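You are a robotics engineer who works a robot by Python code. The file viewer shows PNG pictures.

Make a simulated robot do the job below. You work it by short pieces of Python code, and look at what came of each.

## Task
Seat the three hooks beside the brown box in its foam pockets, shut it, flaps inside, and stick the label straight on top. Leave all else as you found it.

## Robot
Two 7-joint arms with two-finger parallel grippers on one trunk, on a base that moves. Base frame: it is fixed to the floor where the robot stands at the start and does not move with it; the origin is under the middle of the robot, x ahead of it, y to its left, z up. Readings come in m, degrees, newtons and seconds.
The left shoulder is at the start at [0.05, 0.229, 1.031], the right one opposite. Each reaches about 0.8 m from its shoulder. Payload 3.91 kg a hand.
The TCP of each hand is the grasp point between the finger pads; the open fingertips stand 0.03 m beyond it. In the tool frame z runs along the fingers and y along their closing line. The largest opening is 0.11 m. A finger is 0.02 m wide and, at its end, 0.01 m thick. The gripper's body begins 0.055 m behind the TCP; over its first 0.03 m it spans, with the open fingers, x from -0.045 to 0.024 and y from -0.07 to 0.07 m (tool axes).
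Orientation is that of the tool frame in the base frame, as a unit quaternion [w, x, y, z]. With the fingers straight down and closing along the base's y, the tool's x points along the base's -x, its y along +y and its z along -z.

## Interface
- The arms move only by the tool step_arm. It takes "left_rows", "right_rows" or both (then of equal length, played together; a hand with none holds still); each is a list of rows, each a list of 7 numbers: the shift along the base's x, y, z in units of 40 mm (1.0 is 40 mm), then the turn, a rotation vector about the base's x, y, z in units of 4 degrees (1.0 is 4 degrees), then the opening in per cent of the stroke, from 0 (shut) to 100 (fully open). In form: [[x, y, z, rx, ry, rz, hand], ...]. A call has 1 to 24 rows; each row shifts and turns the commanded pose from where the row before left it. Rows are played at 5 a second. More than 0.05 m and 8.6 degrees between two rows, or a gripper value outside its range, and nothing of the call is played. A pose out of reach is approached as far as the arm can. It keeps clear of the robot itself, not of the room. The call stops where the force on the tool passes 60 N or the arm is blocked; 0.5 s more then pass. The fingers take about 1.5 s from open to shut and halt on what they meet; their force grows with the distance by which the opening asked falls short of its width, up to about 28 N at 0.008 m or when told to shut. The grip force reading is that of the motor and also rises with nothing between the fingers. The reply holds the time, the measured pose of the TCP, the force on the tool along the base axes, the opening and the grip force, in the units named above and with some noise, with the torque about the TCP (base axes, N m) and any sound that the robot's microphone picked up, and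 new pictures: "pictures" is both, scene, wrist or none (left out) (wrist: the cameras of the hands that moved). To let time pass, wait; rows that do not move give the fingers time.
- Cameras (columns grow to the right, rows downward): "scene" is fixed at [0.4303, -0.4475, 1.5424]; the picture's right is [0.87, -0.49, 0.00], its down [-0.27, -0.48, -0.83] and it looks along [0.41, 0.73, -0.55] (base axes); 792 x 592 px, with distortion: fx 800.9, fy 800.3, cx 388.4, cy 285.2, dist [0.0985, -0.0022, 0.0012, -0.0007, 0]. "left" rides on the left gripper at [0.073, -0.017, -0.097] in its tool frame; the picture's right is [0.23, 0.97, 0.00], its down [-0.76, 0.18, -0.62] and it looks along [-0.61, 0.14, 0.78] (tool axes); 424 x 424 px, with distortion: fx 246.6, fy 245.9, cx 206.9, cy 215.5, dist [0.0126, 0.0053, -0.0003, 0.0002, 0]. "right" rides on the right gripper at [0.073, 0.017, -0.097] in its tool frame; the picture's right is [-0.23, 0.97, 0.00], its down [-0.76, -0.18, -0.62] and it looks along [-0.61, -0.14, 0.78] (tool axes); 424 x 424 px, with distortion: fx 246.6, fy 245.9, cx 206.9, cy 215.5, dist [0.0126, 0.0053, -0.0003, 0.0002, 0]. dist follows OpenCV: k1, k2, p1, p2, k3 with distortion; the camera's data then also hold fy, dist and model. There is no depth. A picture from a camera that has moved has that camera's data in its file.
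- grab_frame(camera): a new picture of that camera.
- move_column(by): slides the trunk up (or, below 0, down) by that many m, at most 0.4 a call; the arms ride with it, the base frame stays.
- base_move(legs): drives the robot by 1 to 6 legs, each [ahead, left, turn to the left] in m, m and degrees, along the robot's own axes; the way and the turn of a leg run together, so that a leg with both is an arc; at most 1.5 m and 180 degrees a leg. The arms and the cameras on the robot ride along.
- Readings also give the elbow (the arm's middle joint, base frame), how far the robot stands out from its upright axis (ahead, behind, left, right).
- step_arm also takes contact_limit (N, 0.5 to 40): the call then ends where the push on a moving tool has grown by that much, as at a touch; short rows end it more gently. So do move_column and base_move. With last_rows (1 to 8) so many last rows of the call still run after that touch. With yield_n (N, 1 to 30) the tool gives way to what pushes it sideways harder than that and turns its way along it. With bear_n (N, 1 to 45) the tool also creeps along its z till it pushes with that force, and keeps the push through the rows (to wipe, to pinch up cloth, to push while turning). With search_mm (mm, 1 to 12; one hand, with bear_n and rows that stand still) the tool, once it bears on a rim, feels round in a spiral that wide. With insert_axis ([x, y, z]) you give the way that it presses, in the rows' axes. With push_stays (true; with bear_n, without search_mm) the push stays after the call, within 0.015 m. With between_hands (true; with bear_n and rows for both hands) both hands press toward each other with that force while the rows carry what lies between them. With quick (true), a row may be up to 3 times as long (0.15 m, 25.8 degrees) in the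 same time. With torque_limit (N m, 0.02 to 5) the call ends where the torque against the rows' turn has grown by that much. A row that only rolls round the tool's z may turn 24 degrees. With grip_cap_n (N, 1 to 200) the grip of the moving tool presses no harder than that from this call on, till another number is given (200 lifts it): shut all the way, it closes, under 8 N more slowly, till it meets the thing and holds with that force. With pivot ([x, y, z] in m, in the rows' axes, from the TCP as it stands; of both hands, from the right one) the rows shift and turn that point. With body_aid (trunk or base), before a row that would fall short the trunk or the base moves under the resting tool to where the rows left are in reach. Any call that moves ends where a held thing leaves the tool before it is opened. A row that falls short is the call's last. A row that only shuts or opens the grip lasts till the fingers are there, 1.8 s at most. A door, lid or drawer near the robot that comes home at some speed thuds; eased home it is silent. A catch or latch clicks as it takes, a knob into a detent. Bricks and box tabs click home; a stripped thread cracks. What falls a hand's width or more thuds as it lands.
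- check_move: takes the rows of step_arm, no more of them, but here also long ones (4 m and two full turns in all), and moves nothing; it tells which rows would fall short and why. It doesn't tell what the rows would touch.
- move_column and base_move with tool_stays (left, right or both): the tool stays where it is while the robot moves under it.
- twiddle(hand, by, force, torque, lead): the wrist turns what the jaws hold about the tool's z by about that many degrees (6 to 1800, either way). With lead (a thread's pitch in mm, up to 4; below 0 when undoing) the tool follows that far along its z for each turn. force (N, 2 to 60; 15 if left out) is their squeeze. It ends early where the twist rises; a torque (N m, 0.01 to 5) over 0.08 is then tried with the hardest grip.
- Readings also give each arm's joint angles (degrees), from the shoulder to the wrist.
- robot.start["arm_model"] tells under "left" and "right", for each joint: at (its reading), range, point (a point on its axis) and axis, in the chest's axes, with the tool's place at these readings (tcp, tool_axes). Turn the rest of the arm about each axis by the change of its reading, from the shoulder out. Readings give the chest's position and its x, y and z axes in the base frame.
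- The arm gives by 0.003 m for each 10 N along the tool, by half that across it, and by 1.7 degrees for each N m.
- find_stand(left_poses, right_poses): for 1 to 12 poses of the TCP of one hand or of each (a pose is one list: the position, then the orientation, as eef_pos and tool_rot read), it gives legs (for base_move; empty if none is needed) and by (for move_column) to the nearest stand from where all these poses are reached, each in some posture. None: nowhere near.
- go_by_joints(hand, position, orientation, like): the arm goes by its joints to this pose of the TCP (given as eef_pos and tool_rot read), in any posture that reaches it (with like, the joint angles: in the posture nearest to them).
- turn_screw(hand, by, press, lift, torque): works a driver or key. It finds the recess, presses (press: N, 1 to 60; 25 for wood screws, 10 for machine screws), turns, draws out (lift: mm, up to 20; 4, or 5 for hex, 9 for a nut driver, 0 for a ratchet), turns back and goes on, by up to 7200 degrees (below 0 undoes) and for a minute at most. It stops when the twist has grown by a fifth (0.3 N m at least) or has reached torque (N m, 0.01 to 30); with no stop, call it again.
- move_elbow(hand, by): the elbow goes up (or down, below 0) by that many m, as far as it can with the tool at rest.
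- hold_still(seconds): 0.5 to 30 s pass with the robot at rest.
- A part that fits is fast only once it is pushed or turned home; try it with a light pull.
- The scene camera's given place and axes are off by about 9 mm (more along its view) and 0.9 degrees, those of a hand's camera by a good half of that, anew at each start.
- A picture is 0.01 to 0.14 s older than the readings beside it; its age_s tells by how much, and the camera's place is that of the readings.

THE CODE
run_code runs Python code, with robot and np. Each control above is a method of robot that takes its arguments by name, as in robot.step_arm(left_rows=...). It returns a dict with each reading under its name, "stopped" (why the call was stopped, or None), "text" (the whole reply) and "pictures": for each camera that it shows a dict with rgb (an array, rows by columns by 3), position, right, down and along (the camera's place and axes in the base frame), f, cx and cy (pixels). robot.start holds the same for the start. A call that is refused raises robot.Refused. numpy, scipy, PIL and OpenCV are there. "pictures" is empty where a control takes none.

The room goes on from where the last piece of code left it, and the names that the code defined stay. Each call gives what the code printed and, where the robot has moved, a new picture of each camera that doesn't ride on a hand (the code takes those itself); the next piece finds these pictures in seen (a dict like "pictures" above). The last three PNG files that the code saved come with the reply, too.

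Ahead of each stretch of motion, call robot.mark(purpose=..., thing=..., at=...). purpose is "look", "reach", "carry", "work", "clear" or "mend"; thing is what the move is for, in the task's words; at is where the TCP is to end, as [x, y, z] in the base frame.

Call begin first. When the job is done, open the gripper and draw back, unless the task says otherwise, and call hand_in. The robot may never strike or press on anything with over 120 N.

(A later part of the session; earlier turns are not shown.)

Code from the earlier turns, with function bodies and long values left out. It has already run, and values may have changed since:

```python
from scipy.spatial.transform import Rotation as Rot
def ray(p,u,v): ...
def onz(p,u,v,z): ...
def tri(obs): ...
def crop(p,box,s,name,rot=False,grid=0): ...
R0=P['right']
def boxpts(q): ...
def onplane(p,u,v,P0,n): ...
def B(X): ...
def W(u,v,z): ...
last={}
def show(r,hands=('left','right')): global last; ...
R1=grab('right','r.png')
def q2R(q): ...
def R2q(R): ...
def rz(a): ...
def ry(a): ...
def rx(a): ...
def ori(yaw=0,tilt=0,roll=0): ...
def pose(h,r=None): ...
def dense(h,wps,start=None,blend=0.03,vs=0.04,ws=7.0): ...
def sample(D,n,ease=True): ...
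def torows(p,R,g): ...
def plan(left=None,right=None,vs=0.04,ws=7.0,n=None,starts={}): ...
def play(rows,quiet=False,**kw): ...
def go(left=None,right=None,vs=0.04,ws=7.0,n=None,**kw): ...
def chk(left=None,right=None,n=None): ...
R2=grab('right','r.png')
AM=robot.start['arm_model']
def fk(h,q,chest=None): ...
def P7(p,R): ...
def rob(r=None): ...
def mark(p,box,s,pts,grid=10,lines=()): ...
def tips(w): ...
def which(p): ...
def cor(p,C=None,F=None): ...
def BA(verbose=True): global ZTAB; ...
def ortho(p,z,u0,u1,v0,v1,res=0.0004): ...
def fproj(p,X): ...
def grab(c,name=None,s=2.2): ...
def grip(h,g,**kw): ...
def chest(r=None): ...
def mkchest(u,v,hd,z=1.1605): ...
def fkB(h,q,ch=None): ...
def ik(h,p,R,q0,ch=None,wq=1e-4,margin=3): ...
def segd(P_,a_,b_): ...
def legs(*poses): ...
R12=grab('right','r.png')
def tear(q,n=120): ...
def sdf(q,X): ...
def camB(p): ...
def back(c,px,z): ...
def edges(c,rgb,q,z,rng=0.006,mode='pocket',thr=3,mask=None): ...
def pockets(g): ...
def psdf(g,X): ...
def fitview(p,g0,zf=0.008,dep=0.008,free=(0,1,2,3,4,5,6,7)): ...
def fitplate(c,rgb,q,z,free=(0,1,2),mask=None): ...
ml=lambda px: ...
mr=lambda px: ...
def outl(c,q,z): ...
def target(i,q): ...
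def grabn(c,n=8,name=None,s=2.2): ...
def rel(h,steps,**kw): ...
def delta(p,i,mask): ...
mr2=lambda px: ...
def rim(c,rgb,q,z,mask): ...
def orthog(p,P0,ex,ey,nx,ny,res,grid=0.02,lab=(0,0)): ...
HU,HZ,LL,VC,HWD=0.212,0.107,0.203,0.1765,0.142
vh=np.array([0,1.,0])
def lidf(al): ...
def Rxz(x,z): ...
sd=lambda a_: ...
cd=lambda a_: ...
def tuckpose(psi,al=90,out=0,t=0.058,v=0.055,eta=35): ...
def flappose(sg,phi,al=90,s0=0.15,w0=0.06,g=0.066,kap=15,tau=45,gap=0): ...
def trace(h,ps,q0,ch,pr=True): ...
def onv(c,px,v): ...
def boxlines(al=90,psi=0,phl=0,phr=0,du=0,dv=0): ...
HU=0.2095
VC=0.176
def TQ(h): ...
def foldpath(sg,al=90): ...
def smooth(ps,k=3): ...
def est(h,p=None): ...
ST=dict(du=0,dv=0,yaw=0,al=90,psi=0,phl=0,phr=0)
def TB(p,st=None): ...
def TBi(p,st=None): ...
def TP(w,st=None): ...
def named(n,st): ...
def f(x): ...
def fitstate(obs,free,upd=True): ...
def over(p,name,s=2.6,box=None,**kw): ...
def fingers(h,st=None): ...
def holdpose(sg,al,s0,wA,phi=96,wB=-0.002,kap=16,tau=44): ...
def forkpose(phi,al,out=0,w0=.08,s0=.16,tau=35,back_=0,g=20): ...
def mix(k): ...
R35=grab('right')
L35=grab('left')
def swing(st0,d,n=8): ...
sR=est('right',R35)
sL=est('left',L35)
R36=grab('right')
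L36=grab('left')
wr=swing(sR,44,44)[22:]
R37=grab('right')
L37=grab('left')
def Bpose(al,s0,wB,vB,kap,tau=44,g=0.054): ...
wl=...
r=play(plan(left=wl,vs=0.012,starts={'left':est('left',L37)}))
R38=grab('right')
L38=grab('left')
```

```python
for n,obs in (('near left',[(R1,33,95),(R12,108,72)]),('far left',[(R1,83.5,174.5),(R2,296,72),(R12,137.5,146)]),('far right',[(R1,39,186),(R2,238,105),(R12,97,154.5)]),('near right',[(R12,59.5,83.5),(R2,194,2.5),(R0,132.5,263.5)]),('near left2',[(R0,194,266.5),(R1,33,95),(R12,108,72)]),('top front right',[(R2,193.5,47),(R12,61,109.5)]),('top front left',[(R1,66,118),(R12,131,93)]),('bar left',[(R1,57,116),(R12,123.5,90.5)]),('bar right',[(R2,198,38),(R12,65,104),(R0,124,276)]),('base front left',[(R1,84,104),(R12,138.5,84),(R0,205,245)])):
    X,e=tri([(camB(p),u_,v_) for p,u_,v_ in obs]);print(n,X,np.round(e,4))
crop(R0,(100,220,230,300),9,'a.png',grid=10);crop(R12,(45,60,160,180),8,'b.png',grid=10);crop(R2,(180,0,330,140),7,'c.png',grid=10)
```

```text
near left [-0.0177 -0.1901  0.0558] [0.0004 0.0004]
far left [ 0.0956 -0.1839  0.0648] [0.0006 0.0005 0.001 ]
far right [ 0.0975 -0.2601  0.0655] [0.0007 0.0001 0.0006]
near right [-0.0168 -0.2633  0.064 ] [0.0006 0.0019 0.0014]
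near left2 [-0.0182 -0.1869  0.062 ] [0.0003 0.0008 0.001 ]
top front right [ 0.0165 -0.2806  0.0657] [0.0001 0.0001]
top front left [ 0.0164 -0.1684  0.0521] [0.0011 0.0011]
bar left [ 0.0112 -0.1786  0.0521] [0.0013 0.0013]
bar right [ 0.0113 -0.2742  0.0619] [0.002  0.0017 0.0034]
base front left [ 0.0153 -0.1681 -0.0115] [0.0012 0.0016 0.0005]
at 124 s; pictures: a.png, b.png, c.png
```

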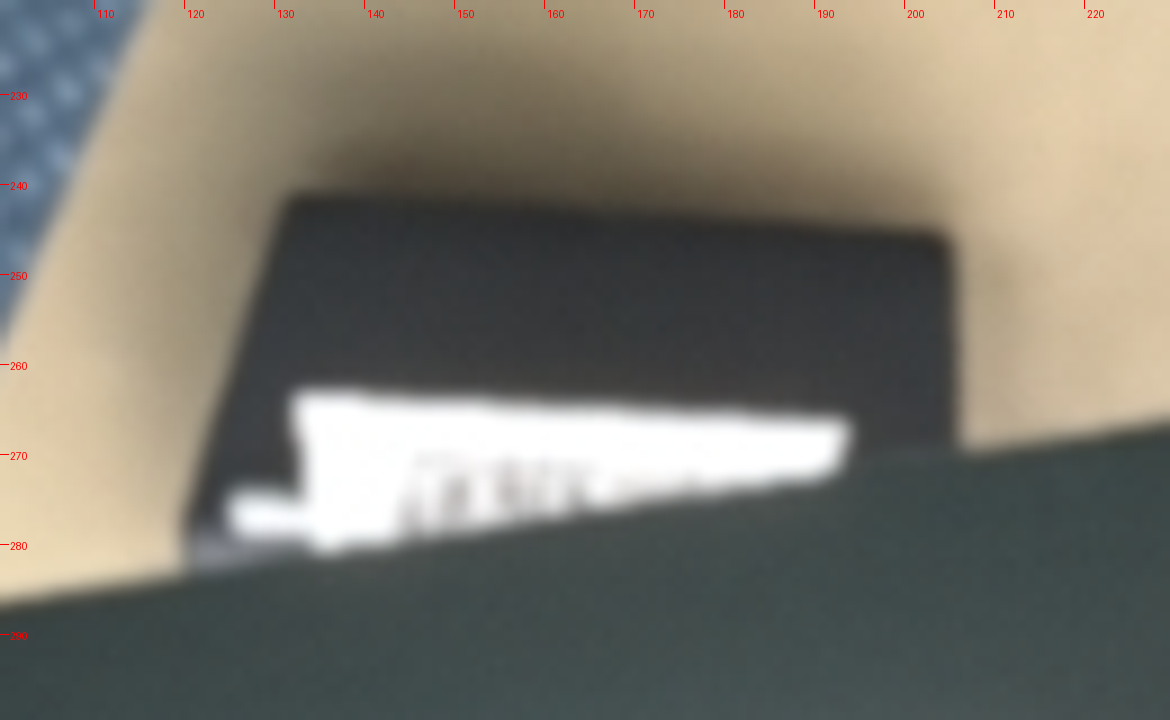

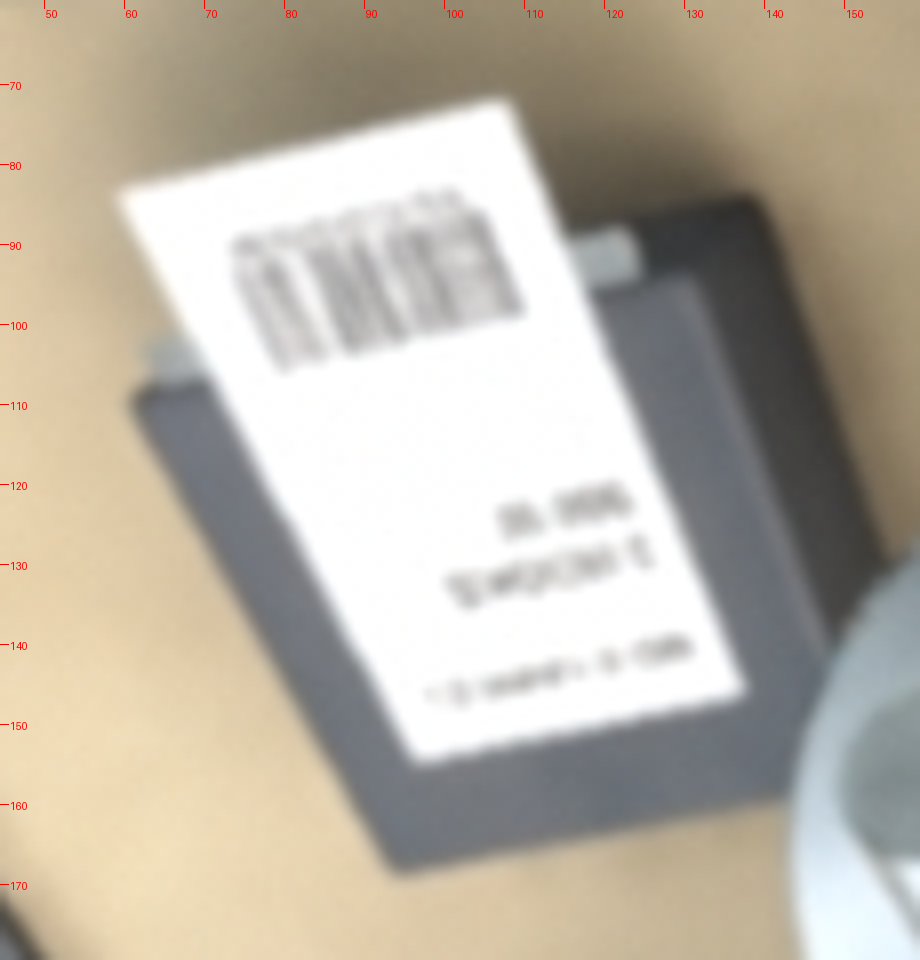

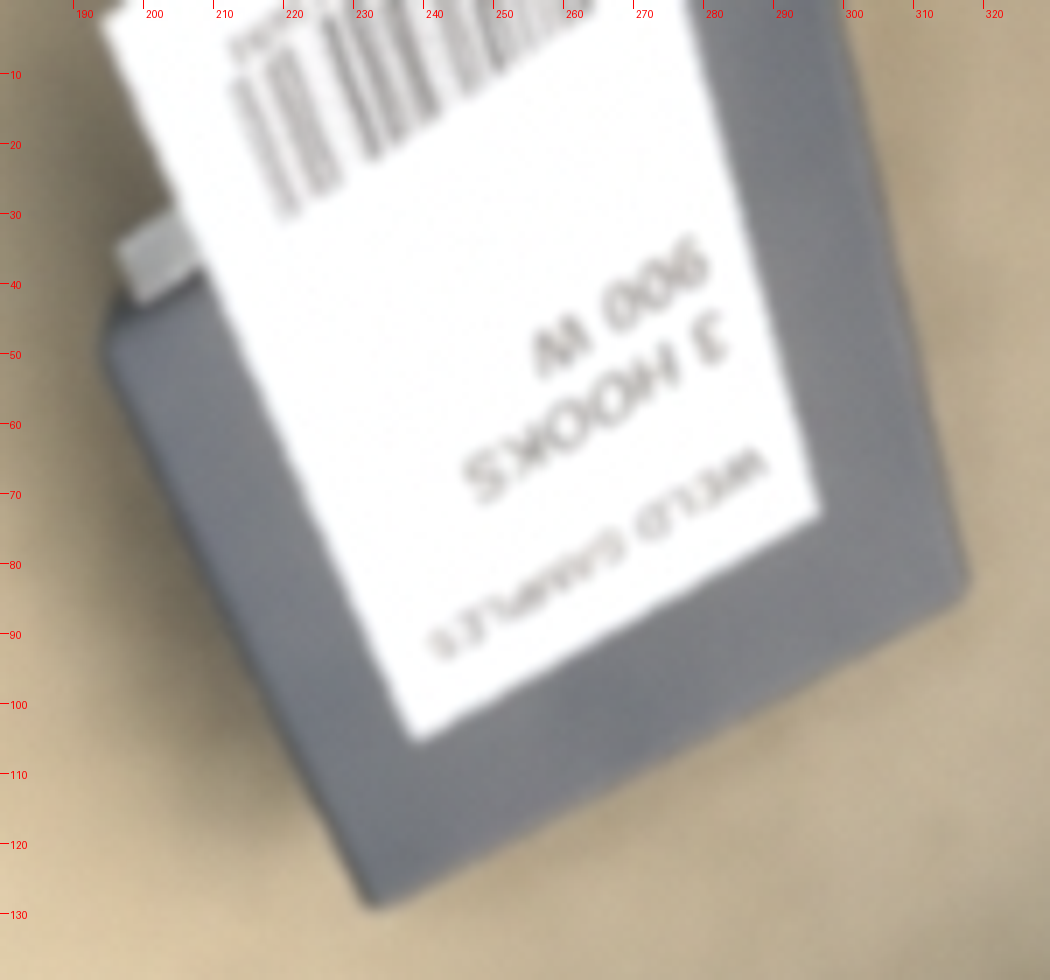

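```python
def toppose(al,s0=.172,v=.261,gap=0):
    s,w=lidf(al);return np.array([HU,v,HZ])+s0*s-(.002+gap)*w+[.01,0,.03],ori(0)
RT=ori(35,55,180)
def pushpose(al,psi,t0=.052,v=.16,gap=0,R=None):
    R=R or RT;s,w=lidf(al);th=s*cd(psi)+w*sd(psi);n=s*sd(psi)-w*cd(psi)
    vs=R.apply([[a_,sy*b_,c_] for a_ in(-.01,.01) for sy in(-1,1) for b_,c_ in((.007,.03),(.01,.026))]);i=(vs@n).argmin()
    ref=R.apply([.005,0,.03])
    return np.array([HU,v,HZ])+LL*s+th*(t0-ref@th)-vh*ref[1]+n*(.002+gap-(vs@n).min()),R,0
print((pose('right')[1]*RT.inv()).as_rotvec(degrees=True))
ch=mkchest(-.455,.03,-3.6,1.2216)
q=trace('right',[TP(pushpose(29,57,gap=.03)),TP(pushpose(29,107)),TP(pushpose(20,107))],last['right_joint angles'],ch)
for roll in (90,-90):
  for yw in (0,20):
    print(roll,yw,'camera side',ori(yw,90,roll).apply([1,0,0]).round(2))
    q2=trace('right',[(np.array([-.09,-.05,.12]),ori(20,70,135*np.sign(roll))),(np.array([-.08,-.224,.064]),ori(yw,90,roll)),(np.array([-.03,-.224,.064]),ori(yw,90,roll)),(np.array([0.0,-.224,.16]),ori(yw,100,roll)),(np.array([.035,.174,.14]),ori(yw,68,roll))],q,ch)
q=trace('left',[TP(toppose(43)),TP(toppose(0)),(np.array([.155,.174,.14]),ori(0))],last['left_joint angles'],ch)
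```

```text
[  7.725   -6.2738 -39.0102]
   [-0.063  0.137  0.231] [ 109.    3. -111.  120. -145.   61.  103.] err 0.000 elb [-0.12 -0.22  0.47] d 0.340
   [-0.015  0.138  0.169] [ 101.    2. -118.  109. -154.   54.  103.] err 0.000 elb [-0.11 -0.22  0.42] d 0.385
   [-0.021  0.138  0.138] [  96.    1. -120.  108. -159.   55.  105.] err 0.000 elb [-0.11 -0.21  0.4 ] d 0.390
90 0 camera side [ 0.  1. -0.]
   [-0.09 -0.05  0.12] [ 109.   -8. -144.  137. -161.   95.  106.] err 0.048 elb [-0.12 -0.17  0.46] d 0.263
   [-0.08  -0.224  0.064] [  91.   15. -144.  126. -161.  112.   60.] err 0.126 elb [-0.12 -0.29  0.36] d 0.313
   [-0.03  -0.224  0.064] [  90.   13. -144.  118. -161.  111.   60.] err 0.122 elb [-0.12 -0.28  0.36] d 0.350
   [ 0.    -0.224  0.16 ] [ 105.   14. -144.  125. -161.  112.   60.] err 0.115 elb [-0.13 -0.28  0.44] d 0.319
   [0.035 0.174 0.14 ] [  85.  -20. -117.   79. -157.   86.   26.] err 0.000 elb [-0.13 -0.1   0.34] d 0.495
90 20 camera side [-0.34  0.94 -0.  ]
   [-0.09 -0.05  0.12] [ 109.   -8. -144.  137. -161.   95.  106.] err 0.048 elb [-0.12 -0.17  0.46] d 0.263
   [-0.08  -0.224  0.064] [  95.   12. -144.  132. -161.  111.   56.] err 0.176 elb [-0.12 -0.27  0.38] d 0.283
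   [-0.03  -0.224  0.064] [ 100.   16. -144.  125. -161.   95.   49.] err 0.174 elb [-0.13 -0.3   0.41] d 0.318
   [ 0.    -0.224  0.16 ] [ 112.   15. -144.  131. -161.  102.   57.] err 0.168 elb [-0.14 -0.29  0.47] d 0.290
   [0.035 0.174 0.14 ] [ 103.  -20. -133.   91. -158.   64.   42.] err 0.000 elb [-0.13 -0.1   0.42] d 0.458
-90 0 camera side [ 0. -1. -0.]
   [-0.09 -0.05  0.12] [ 102.   11. -132.  137. -161.   89.  169.] err 0.066 elb [-0.12 -0.27  0.42] d 0.261
   [-0.08  -0.224  0.064] [ -32.    6.   -2.  119. -161.   -4.   76.] err 0.000 elb [-0.57 -0.23  0.1 ] d 0.345
   [-0.03  -0.224  0.064] [ -22.    5.   -2.  113. -161.    1.   75.] err 0.000 elb [-0.52 -0.22  0.08] d 0.369
   [ 0.    -0.224  0.16 ] [ -15.    3.   -1.  120. -161.    5.   74.] err 0.000 elb [-0.48 -0.22  0.07] d 0.340
   [0.035 0.174 0.14 ] [  -1.  -20.  -29.   90. -161.   11.   59.] err 0.137 elb [-0.4  -0.09  0.09] d 0.459
-90 20 camera side [ 0.34 -0.94  0.  ]
   [-0.09 -0.05  0.12] [ 102.   11. -132.  137. -161.   89.  169.] err 0.066 elb [-0.12 -0.27  0.42] d 0.261
   [-0.08  -0.224  0.064] [ -29.   38.  -11.  115. -152.  -13.   89.] err 0.000 elb [-0.53 -0.38  0.15] d 0.360
   [-0.03  -0.224  0.064] [ -18.   37.  -15.  110. -152.   -9.   90.] err 0.000 elb [-0.49 -0.38  0.13] d 0.385
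   [ 0.    -0.224  0.16 ] [ -12.   36.  -11.  116. -150.   -6.   92.] err 0.000 elb [-0.46 -0.38  0.12] d 0.357
   [0.035 0.174 0.14 ] [   5.  -20.  -28.   92. -161.   31.   62.] err 0.086 elb [-0.37 -0.09  0.09] d 0.452
   [0.086 0.257 0.256] [ 110.   44. -107.   83.  105.  -88.   42.] err 0.000 elb [-0.15  0.44  0.45] d 0.482
   [0.038 0.256 0.139] [ 101.   49. -113.   98.   95.  -75.   51.] err 0.000 elb [-0.16  0.47  0.41] d 0.431
   [0.155 0.174 0.14 ] [  94.   22. -108.   58.  102.  -78.   37.] err 0.000 elb [-0.09  0.34  0.39] d 0.553
at 124 s; pictures: none, as the robot has not moved
```

```python
rng=np.random.default_rng(0)
def sols(h,p,R,ch,n=30):
    rg=np.array(AM[h]['range']);out=[]
    for i in range(n):
        q0=rng.uniform(rg[:,0]*.8,rg[:,1]*.8);q0[1]=rng.uniform(0,70);q,e=ik(h,np.array(p),R,q0,ch)
        if e<1e-3: out.append((np.minimum(q-rg[:,0],rg[:,1]-q).min(),q))
    out.sort(key=lambda x:-x[0]);return out
for roll in (90,-90):
    for p,R in (((-.03,-.224,.064),ori(15,90,roll)),((.035,.174,.14),ori(15,68,roll))):
        print(roll,p)
        for m,q in sols('right',p,R,ch,16)[:7]: print('   ',round(m),q.round(0),fkB('right',q,ch)[2][3].round(2))
```

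```text
90 (-0.03, -0.224, 0.064)
    33 [-20.  28.  -9. 111.  12.   5. 101.] [-0.5  -0.34  0.11]
    33 [-20.  26.  -8. 111.  -7.   5. 118.] [-0.51 -0.33  0.1 ]
    33 [-20.  29. -10. 111.  22.   5.  91.] [-0.5  -0.34  0.11]
    33 [  53.   61. -113.  111.  -72.  -63. -134.] [-0.31 -0.47  0.27]
    33 [  27.   63.  -81.  111.  -79.  -50. -137.] [-0.36 -0.47  0.23]
    31 [  55.   61. -116.  111.  108.   64.   47.] [-0.3  -0.47  0.27]
    7 [ -20.   29.  -10.  111. -157.   -5.  -91.] [-0.5  -0.34  0.11]
90 (0.035, 0.174, 0.14)
    14 [ 37.  -9. -69.  88. -25. -70. 150.] [-0.23 -0.15  0.13]
    9 [ 27. -14. -60.  88. -31. -65. 139.] [-0.27 -0.12  0.11]
    9 [ 27. -14. -59.  88. -32. -64. 139.] [-0.27 -0.12  0.11]
    6 [ 21. -17. -54.  88. 144.  61. -47.] [-0.3  -0.1   0.11]
    3 [ 18. -20. -51.  88. 142.  58. -51.] [-0.31 -0.09  0.1 ]
    3 [ 17. -20. -51.  88. -38. -58. 128.] [-0.32 -0.09  0.1 ]
    3 [ 17. -20. -51.  88. 142.  58. -52.] [-0.32 -0.09  0.1 ]
-90 (-0.03, -0.224, 0.064)
    33 [  48.   62. -107.  111.  106.   60. -134.] [-0.32 -0.47  0.26]
    33 [ -16.   39.  -20.  111.   74.   14. -135.] [-0.48 -0.39  0.13]
    33 [ -17.   38.  -19.  111.   73.   13. -134.] [-0.48 -0.38  0.13]
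    33 [-20.  25.  -7. 111. -25.   5. -45.] [-0.51 -0.32  0.1 ]
    33 [ 26.  63. -80. 111. -79. -50.  43.] [-0.36 -0.47  0.23]
    33 [ 18.  62. -70. 111. -81. -46.  42.] [-0.38 -0.47  0.22]
    33 [ 15.  61. -66. 111. -82. -44.  41.] [-0.39 -0.47  0.22]
-90 (0.035, 0.174, 0.14)
    18 [ 57.  -5. -89.  88.  -9. -76.  -9.] [-0.16 -0.17  0.21]
    18 [ 63.  -5. -95.  88.  -4. -77.  -2.] [-0.14 -0.17  0.23]
    16 [  72.   -7. -103.   88.    2.  -77.    7.] [-0.13 -0.17  0.28]
    13 [ 35. -10. -68.  88. -26. -69. -32.] [-0.23 -0.14  0.13]
    10 [ 27. -13. -60.  88. -31. -65. -40.] [-0.27 -0.12  0.11]
    9 [ 26. -14. -59.  88. -32. -64. -41.] [-0.27 -0.12  0.11]
    8 [ 25. -15. -58.  88. -33. -63. -43.] [-0.28 -0.12  0.11]
at 124 s; pictures: none, as the robot has not moved
```

```python
robot.mark(purpose='clear',thing='right side flap of the box',at=W(-0.08,0.015,0.15).tolist())
r=rel('right',[((0,-0.005,0),2,None,8),((0,-0.004,0),2,None,16)])
R39=grab('right');over(R39,'r0.png',phr=88);show(r)
if not r['stopped']:
    r=robot.base_move(legs=legs((-0.455,0.04,-3.6)),tool_stays='left');show(r);print(rob(),r['stands out'])
STAND=6;ST.update(phr=88)
R40=grab('right');over(R40,'r.png');L40=grab('left');over(L40,'l.png');fingers('left')
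```

```text
t 124.9 stopped None
right B [0.0348 0.0319 0.15  ] F(uvz) [ 1.2  0.6 -1.2] w 0.0178 g 0.4 elbowB [ 0.002 -0.181  0.393] j [95.8, -1.2, -123.8, 126.2, -152.8, 103.6, 141.6]
right joints allow a turn about the tool's z of [40.0, -90.0]
t 124.9 stopped None
left B [0.0846 0.2577 0.255 ] F(uvz) [1.7 0.4 1.2] w 0.0538 g 0.0 elbowB [-0.093  0.51   0.45 ] j [116.5, 56.9, -108.0, 116.7, 100.7, -85.4, 62.5]
right B [0.0348 0.0319 0.15  ] F(uvz) [ 1.2  0.6 -1.2] w 0.0178 g 0.4 elbowB [ 0.002 -0.181  0.393] j [95.8, -1.2, -123.8, 126.2, -152.8, 103.6, 141.6]
right joints allow a turn about the tool's z of [40.0, -90.0]
t 127.7 stopped None
left B [0.0834 0.2575 0.2557] F(uvz) [ 0.3  0.  -0.1] w 0.0538 g 0.1 elbowB [-0.16   0.455  0.452] j [111.4, 45.2, -108.7, 89.2, 101.9, -83.8, 46.4]
right B [-0.0755  0.0222  0.1498] F(uvz) [ 0.  -0.1 -0.2] w 0.0178 g 0.1 elbowB [-0.109 -0.192  0.396] j [95.7, -1.3, -123.9, 126.0, -152.9, 103.6, 141.7]
(array([-0.4499,  0.0389]), np.float64(-3.2131464819077102), 1.2237) [0.563, 0.295, 0.506, 0.295]
left 1 s 0.1715 w -0.0023 v 0.2882
left -1 s 0.1716 w -0.0027 v 0.2344
at 128 s; pictures: scene, r0.png, r.png, l.png
```

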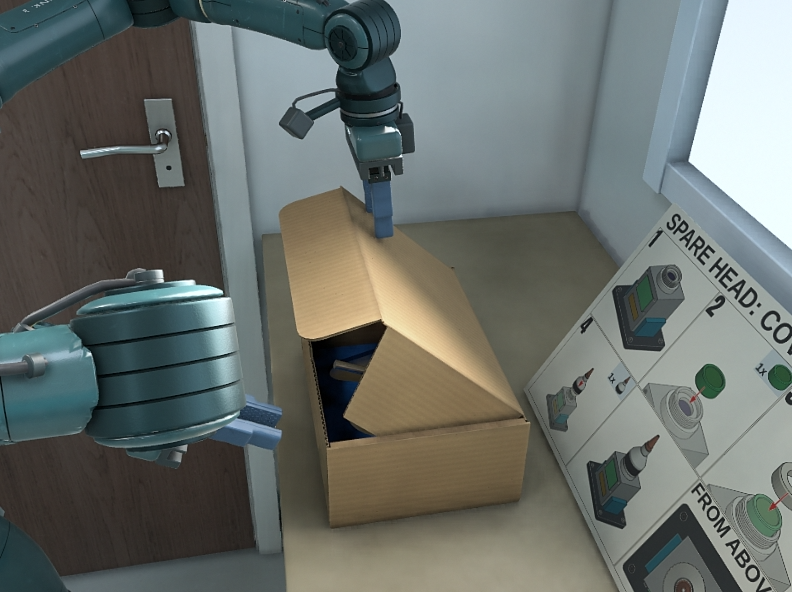

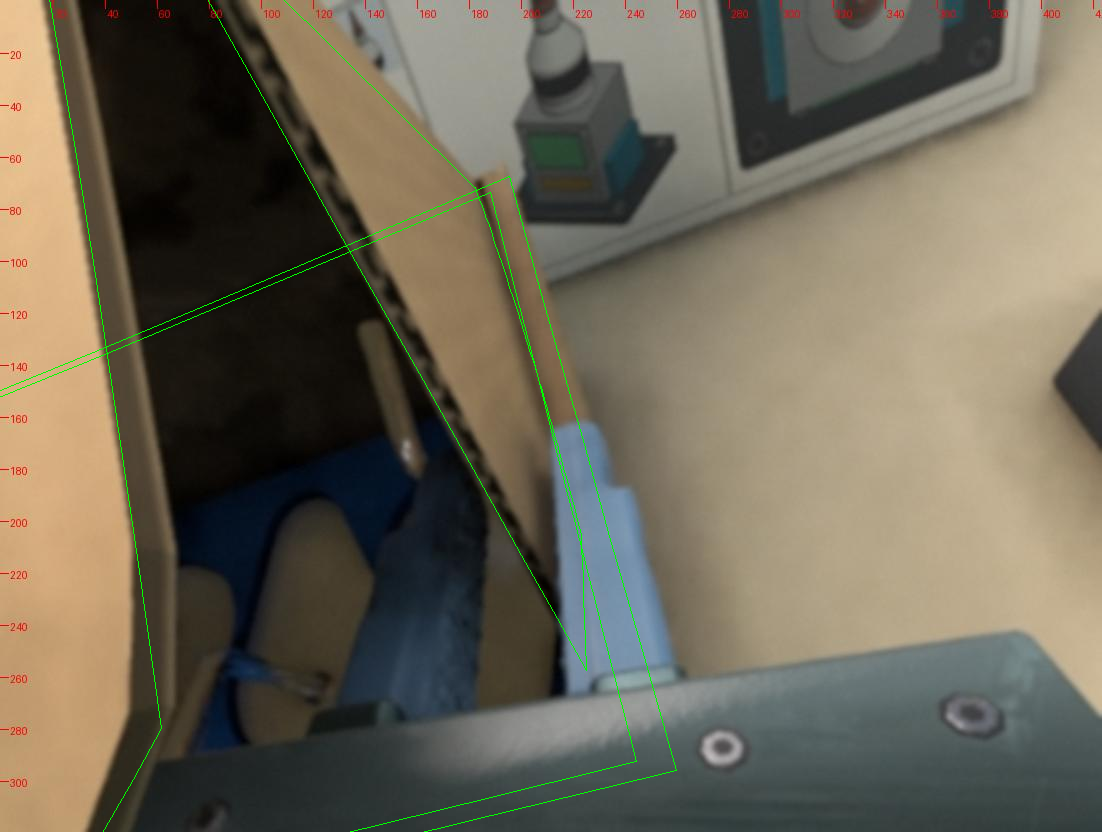

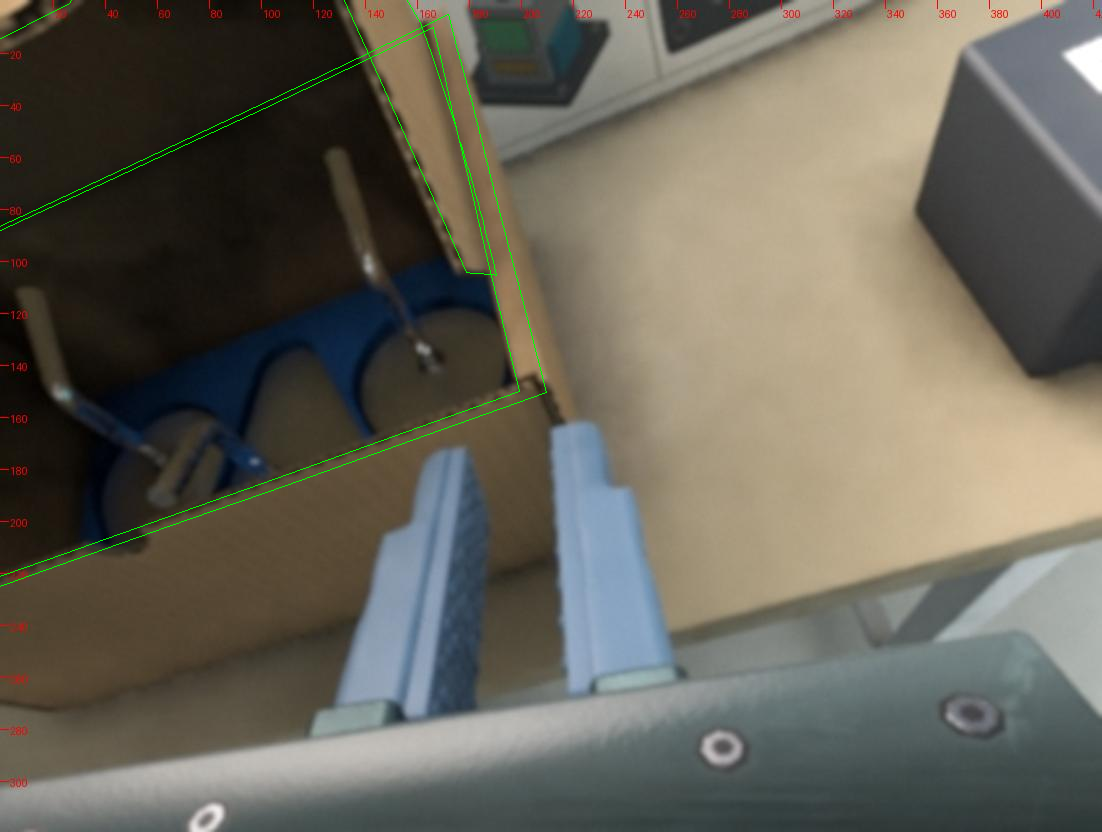

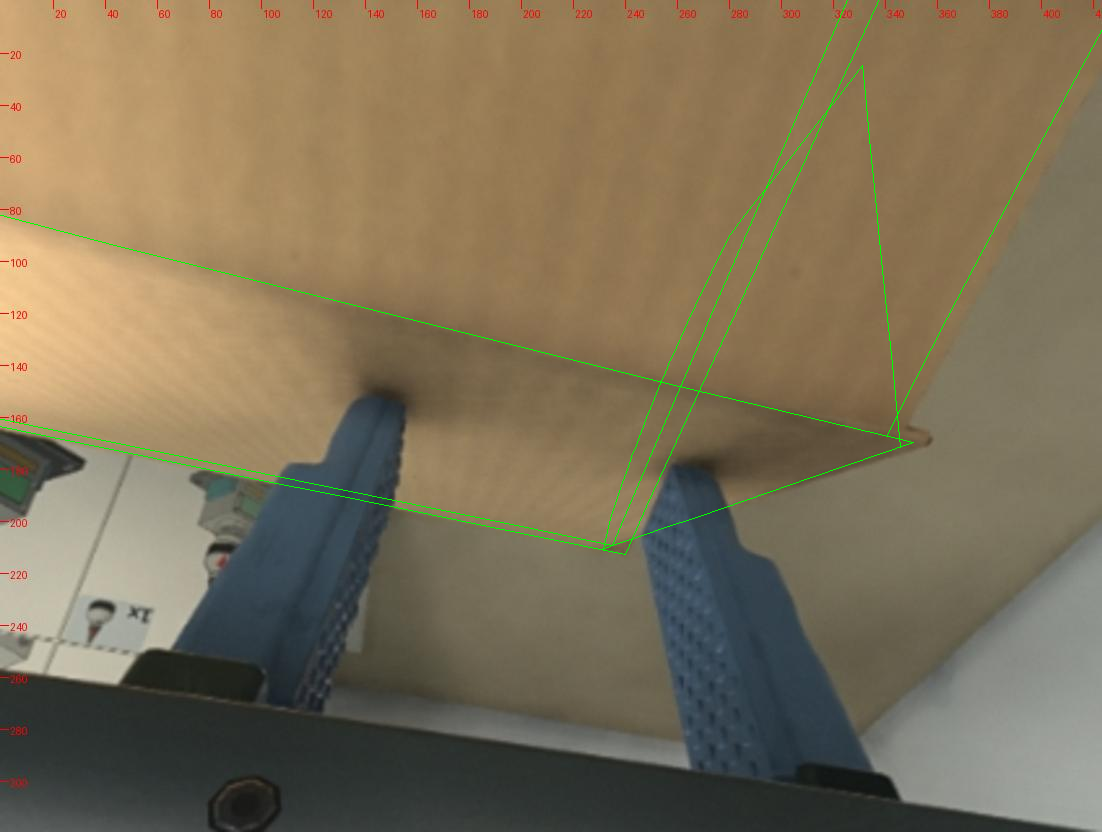

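```python
S40=seen['scene']
fitstate([(S40,{'nft':(328,447),'nfb':(331,526),'nbt':(530,422),'nbb':(520,500),'lidR':(384,322),'flapR1':(343,416),'lidL':(342,188),'tuckL':(281,208),'tuckR':(303,338)}),(R40,{'nft':(208,146.5),'flapR1':(176,104)}),(L40,{'lidL':(356,168)})],['du','dv','yaw','al','psi'])
wl=[TP(toppose(al)) for al in np.linspace(41,29,5)]
wr=[((-0.09,0.07,0.21),ori(20,58,180),5),TP(pushpose(29,57,gap=.012))]
chk(left=wl,right=wr)
robot.mark(purpose='work',thing='lid and front flap of the box',at=W(*wr[-1][0]).tolist())
r=play(plan(left=wl,right=wr,vs=0.025,starts={'left':est('left',L40),'right':est('right',R40)}))
ST['al']=29
R41=grab('right');over(R41,'r.png');L41=grab('left');over(L41,'l.png');fingers('left')
```

```text
{'du': -0.0066, 'dv': -0.0017, 'yaw': 1.4079, 'al': 42.1106, 'psi': 55.3794} [-0.3  0.3 -0.1  0.1  0.3 -0.8 -0.2 -1.3  0.1 -0.8  0.6 -1.2 -0.8 -1.6  1.6 -0.1  2.1 -0.6 -0.3  3.2  1.9  2.3 -1.9 -0.8]
every row is in reach
t 129.8 stopped None
left B [0.0612 0.2572 0.221 ] F(uvz) [ 0.6 -1.2  2.2] w 0.0538 g 0.7 elbowB [-0.16   0.459  0.438] j [108.5, 46.5, -109.6, 92.3, 102.3, -83.5, 48.0]
right B [-0.0532  0.1391  0.2144] F(uvz) [ 0.8 -0.9  0.1] w 0.0 g 21.1 elbowB [-0.123 -0.206  0.474] j [110.4, 2.2, -115.5, 119.2, -147.9, 58.1, 107.3]
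left joints allow a turn about the tool's z of [220.0, -130.0]
right joints allow a turn about the tool's z of [120.0, -100.0]
left 1 s 0.1716 w -0.0012 v 0.2879
left -1 s 0.1714 w -0.0013 v 0.2341
at 130 s; pictures: scene, r.png, l.png
```

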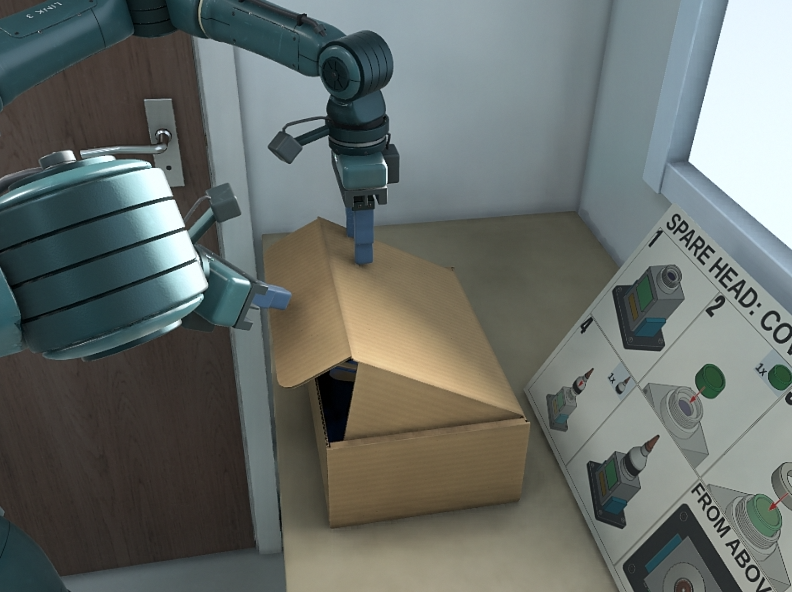

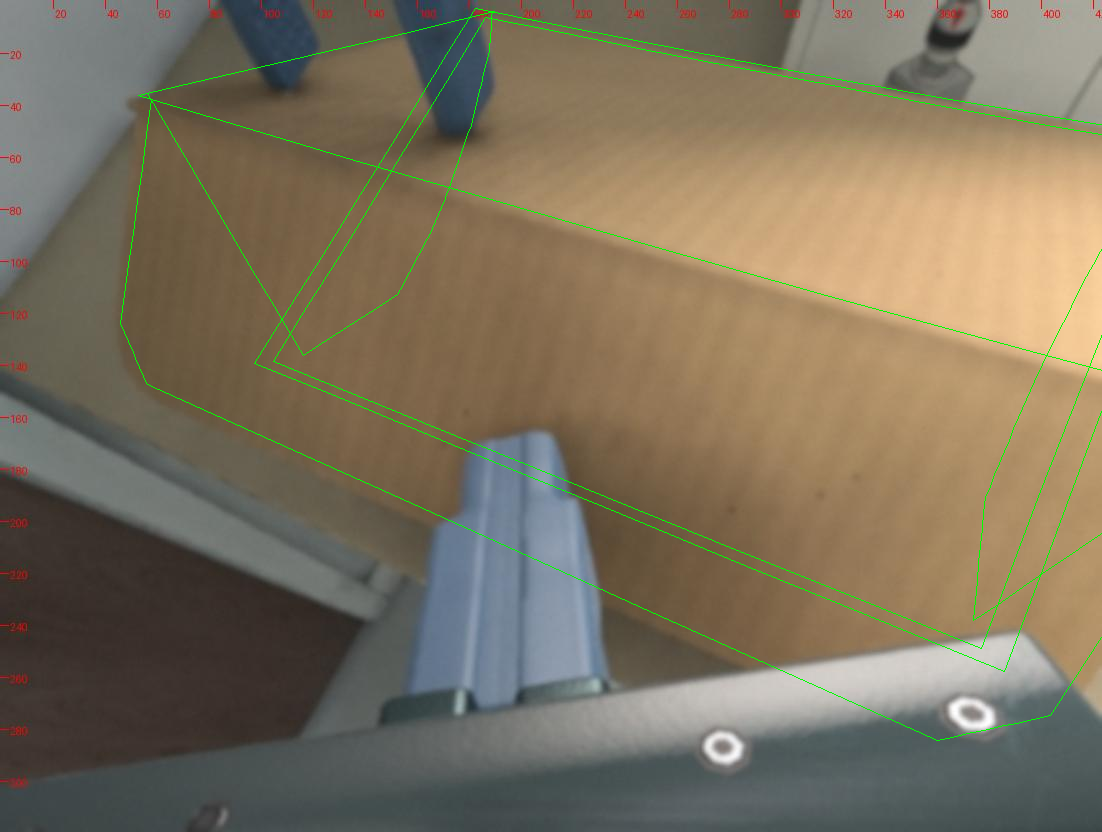

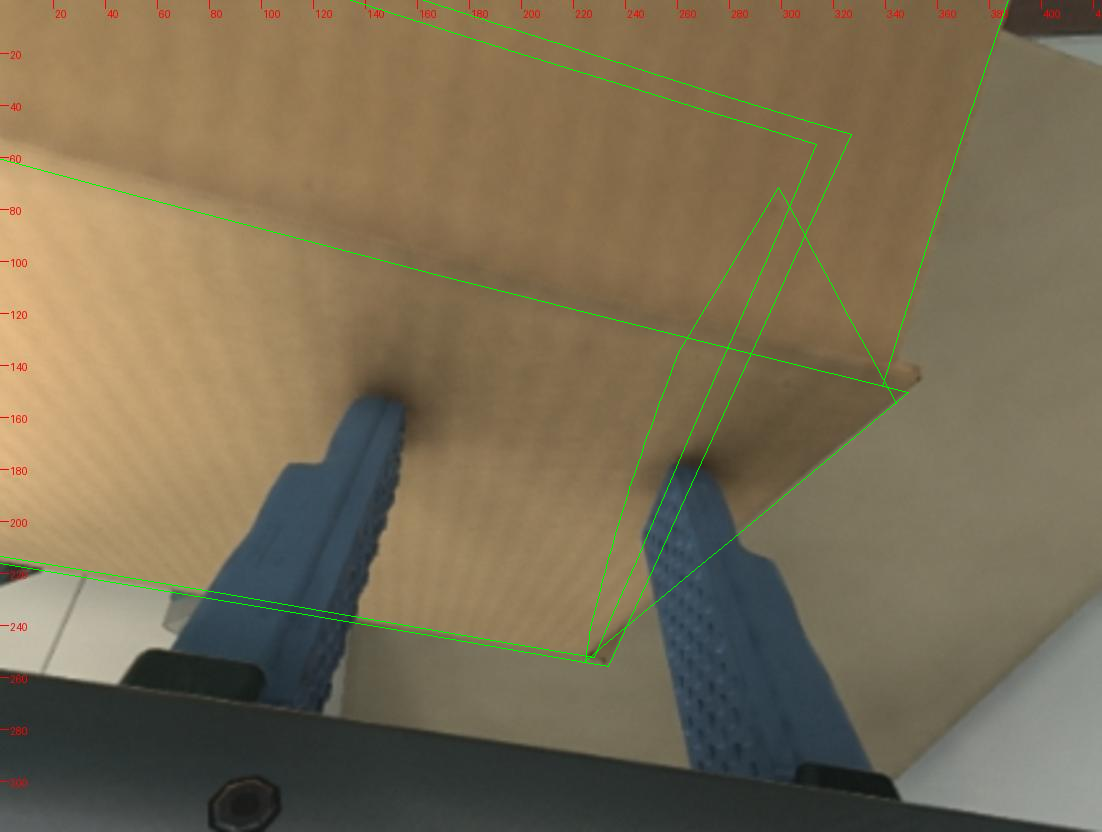

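```python
LL=0.205
wr=[TP(pushpose(29,ps)) for ps in np.linspace(57,106,9)]
r=play(plan(right=wr,vs=0.008,starts={'right':est('right',R41)}));show(r)
ST['psi']=106
R42=grab('right');over(R42,'r.png');L42=grab('left');over(L42,'l.png');S42=grab('scene');over(S42,'s.png',4,(270,280,430,470))
```

```text
t 131.8 stopped None
right B [-0.017   0.1389  0.1724] F(uvz) [-3.  -1.4  2.7] w 0.0 g 21.3 elbowB [-0.114 -0.209  0.441] j [104.0, 2.2, -119.8, 111.3, -154.2, 52.7, 106.5]
right joints allow a turn about the tool's z of [120.0, -80.0]
t 131.8 stopped None
left B [0.0608 0.2571 0.2205] F(uvz) [ 0.2  0.2 -0.3] w 0.0538 g 0.1 elbowB [-0.161  0.461  0.442] j [108.5, 46.5, -109.6, 92.3, 102.3, -83.6, 48.0]
right B [-0.017   0.1389  0.1724] F(uvz) [-3.  -1.4  2.7] w 0.0 g 21.3 elbowB [-0.114 -0.209  0.441] j [104.0, 2.2, -119.8, 111.3, -154.2, 52.7, 106.5]
right joints allow a turn about the tool's z of [120.0, -80.0]
at 132 s; pictures: scene, r.png, l.png, s.png
```

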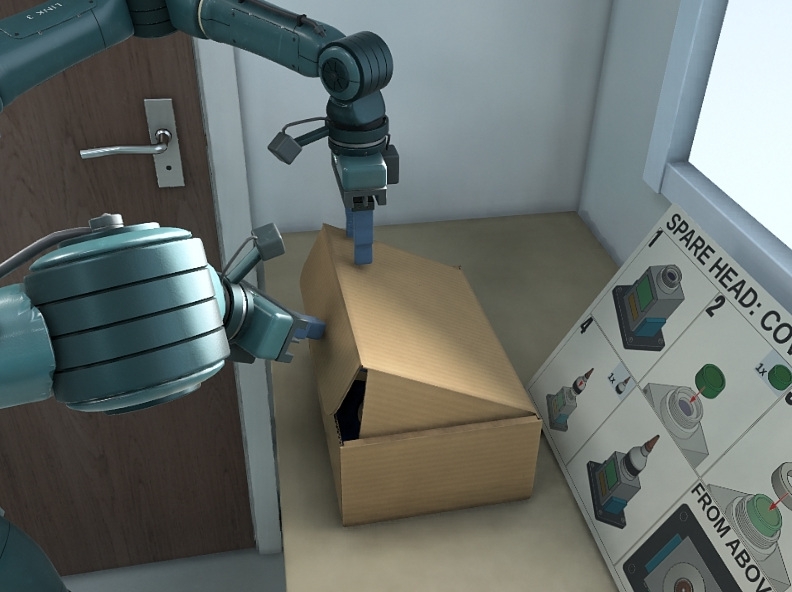

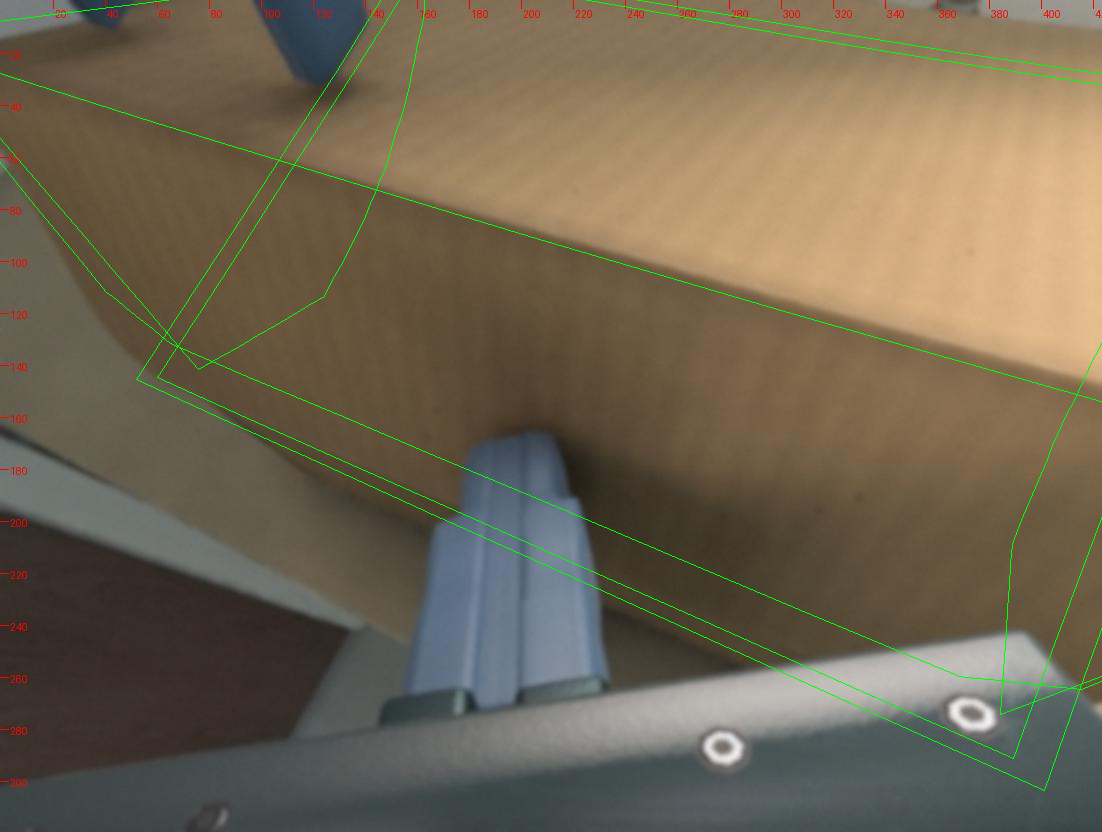

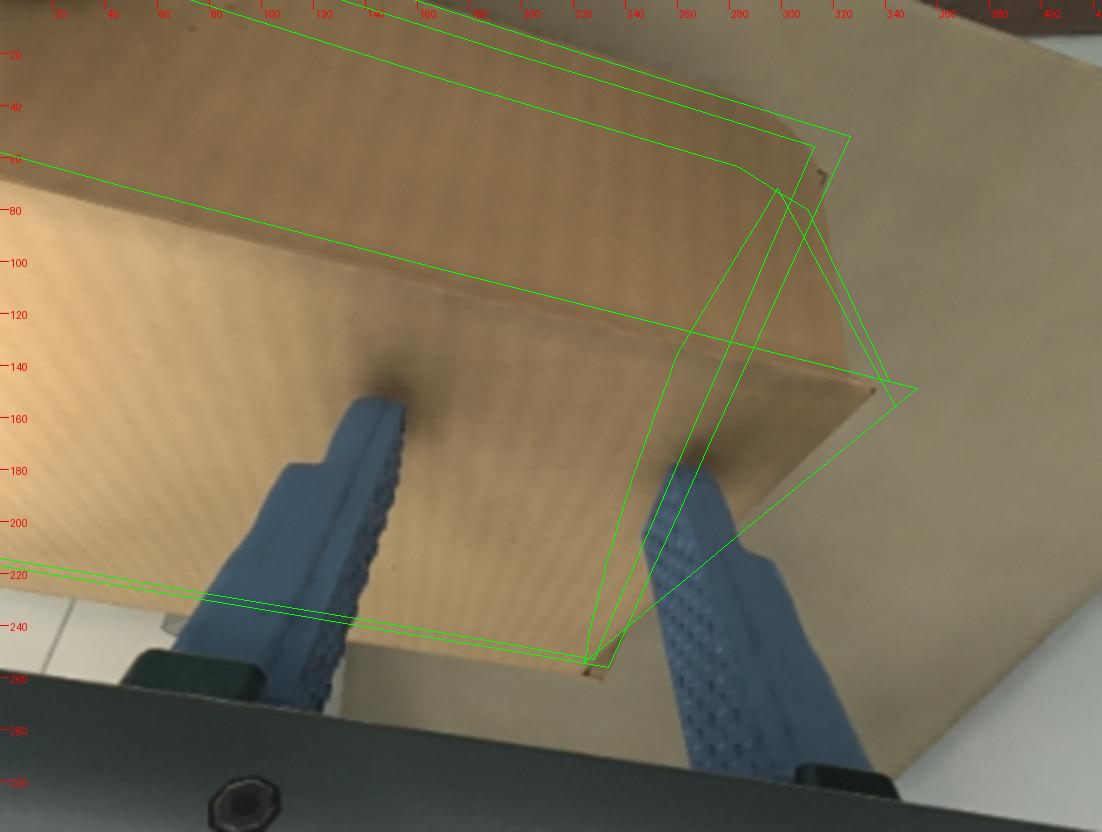

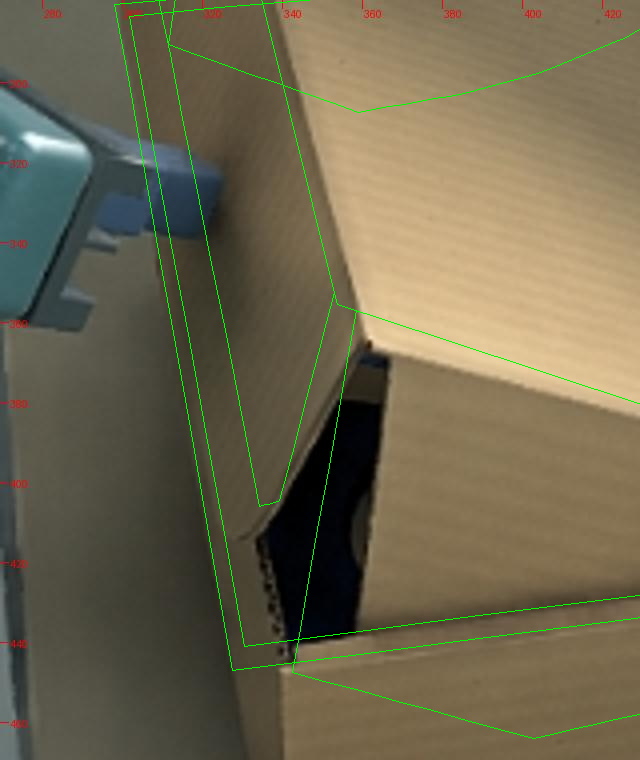

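```python
ST.update(psi=90,al=26,du=.006)
fitstate([(S42,{'nft':(340,447),'nfb':(342.5,526),'nbt':(541.5,420.5),'nbb':(531,498),'lidR':(363,367),'lidL':(324,225),'tuckR':(331,413)}),(L42,{'lidL':(335,149),'fft':(318,66),'fbt':(231,260),'tuckL':(304,50)})],['du','dv','yaw','al','psi'])
fingers('left')
p,R=est('right',R42);s_,w_=lidf(ST['al']);th=s_*cd(ST['psi'])+w_*sd(ST['psi']);n_=s_*sd(ST['psi'])-w_*cd(ST['psi'])
for a_ in(-.01,.01):
    for b_ in (-.007,.007):
        X=TBi(p+R.apply([a_,b_,.03]));d=X-[HU,0,HZ]-LL*s_;print(X,'t',d@th,'n',d@n_)
over(S42,'s.png',4,(270,280,430,470));over(L42,'l.png');over(R42,'r.png')
```

```text
{'du': 0.004, 'dv': -0.0022, 'yaw': 2.0389, 'al': 26.1868, 'psi': 91.4151} [ 0.3 -0.   0.1 -0.2 -0.  -1.  -0.7 -1.1 -0.8 -3.7 -1.2 -3.3 -1.1  0.5 -0.3  0.1 -0.7  0.2  0.6  1.2 -3.1 -0.2]
left 1 s 0.1799 w -0.0049 v 0.2893
left -1 s 0.1802 w -0.0047 v 0.2355
[-0.0108  0.1625  0.1473] t 0.06075127701048182 n 0.011938275033962848
[-0.0028  0.151   0.1472] t 0.057515140812031476 n 0.004712834079612941
[-0.0012  0.1689  0.1637] t 0.04189917535379691 n 0.010115193408698254
[0.0067 0.1574 0.1636] t 0.03866303915534654 n 0.002889752454348354
at 132 s; pictures: s.png, l.png, r.png
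```

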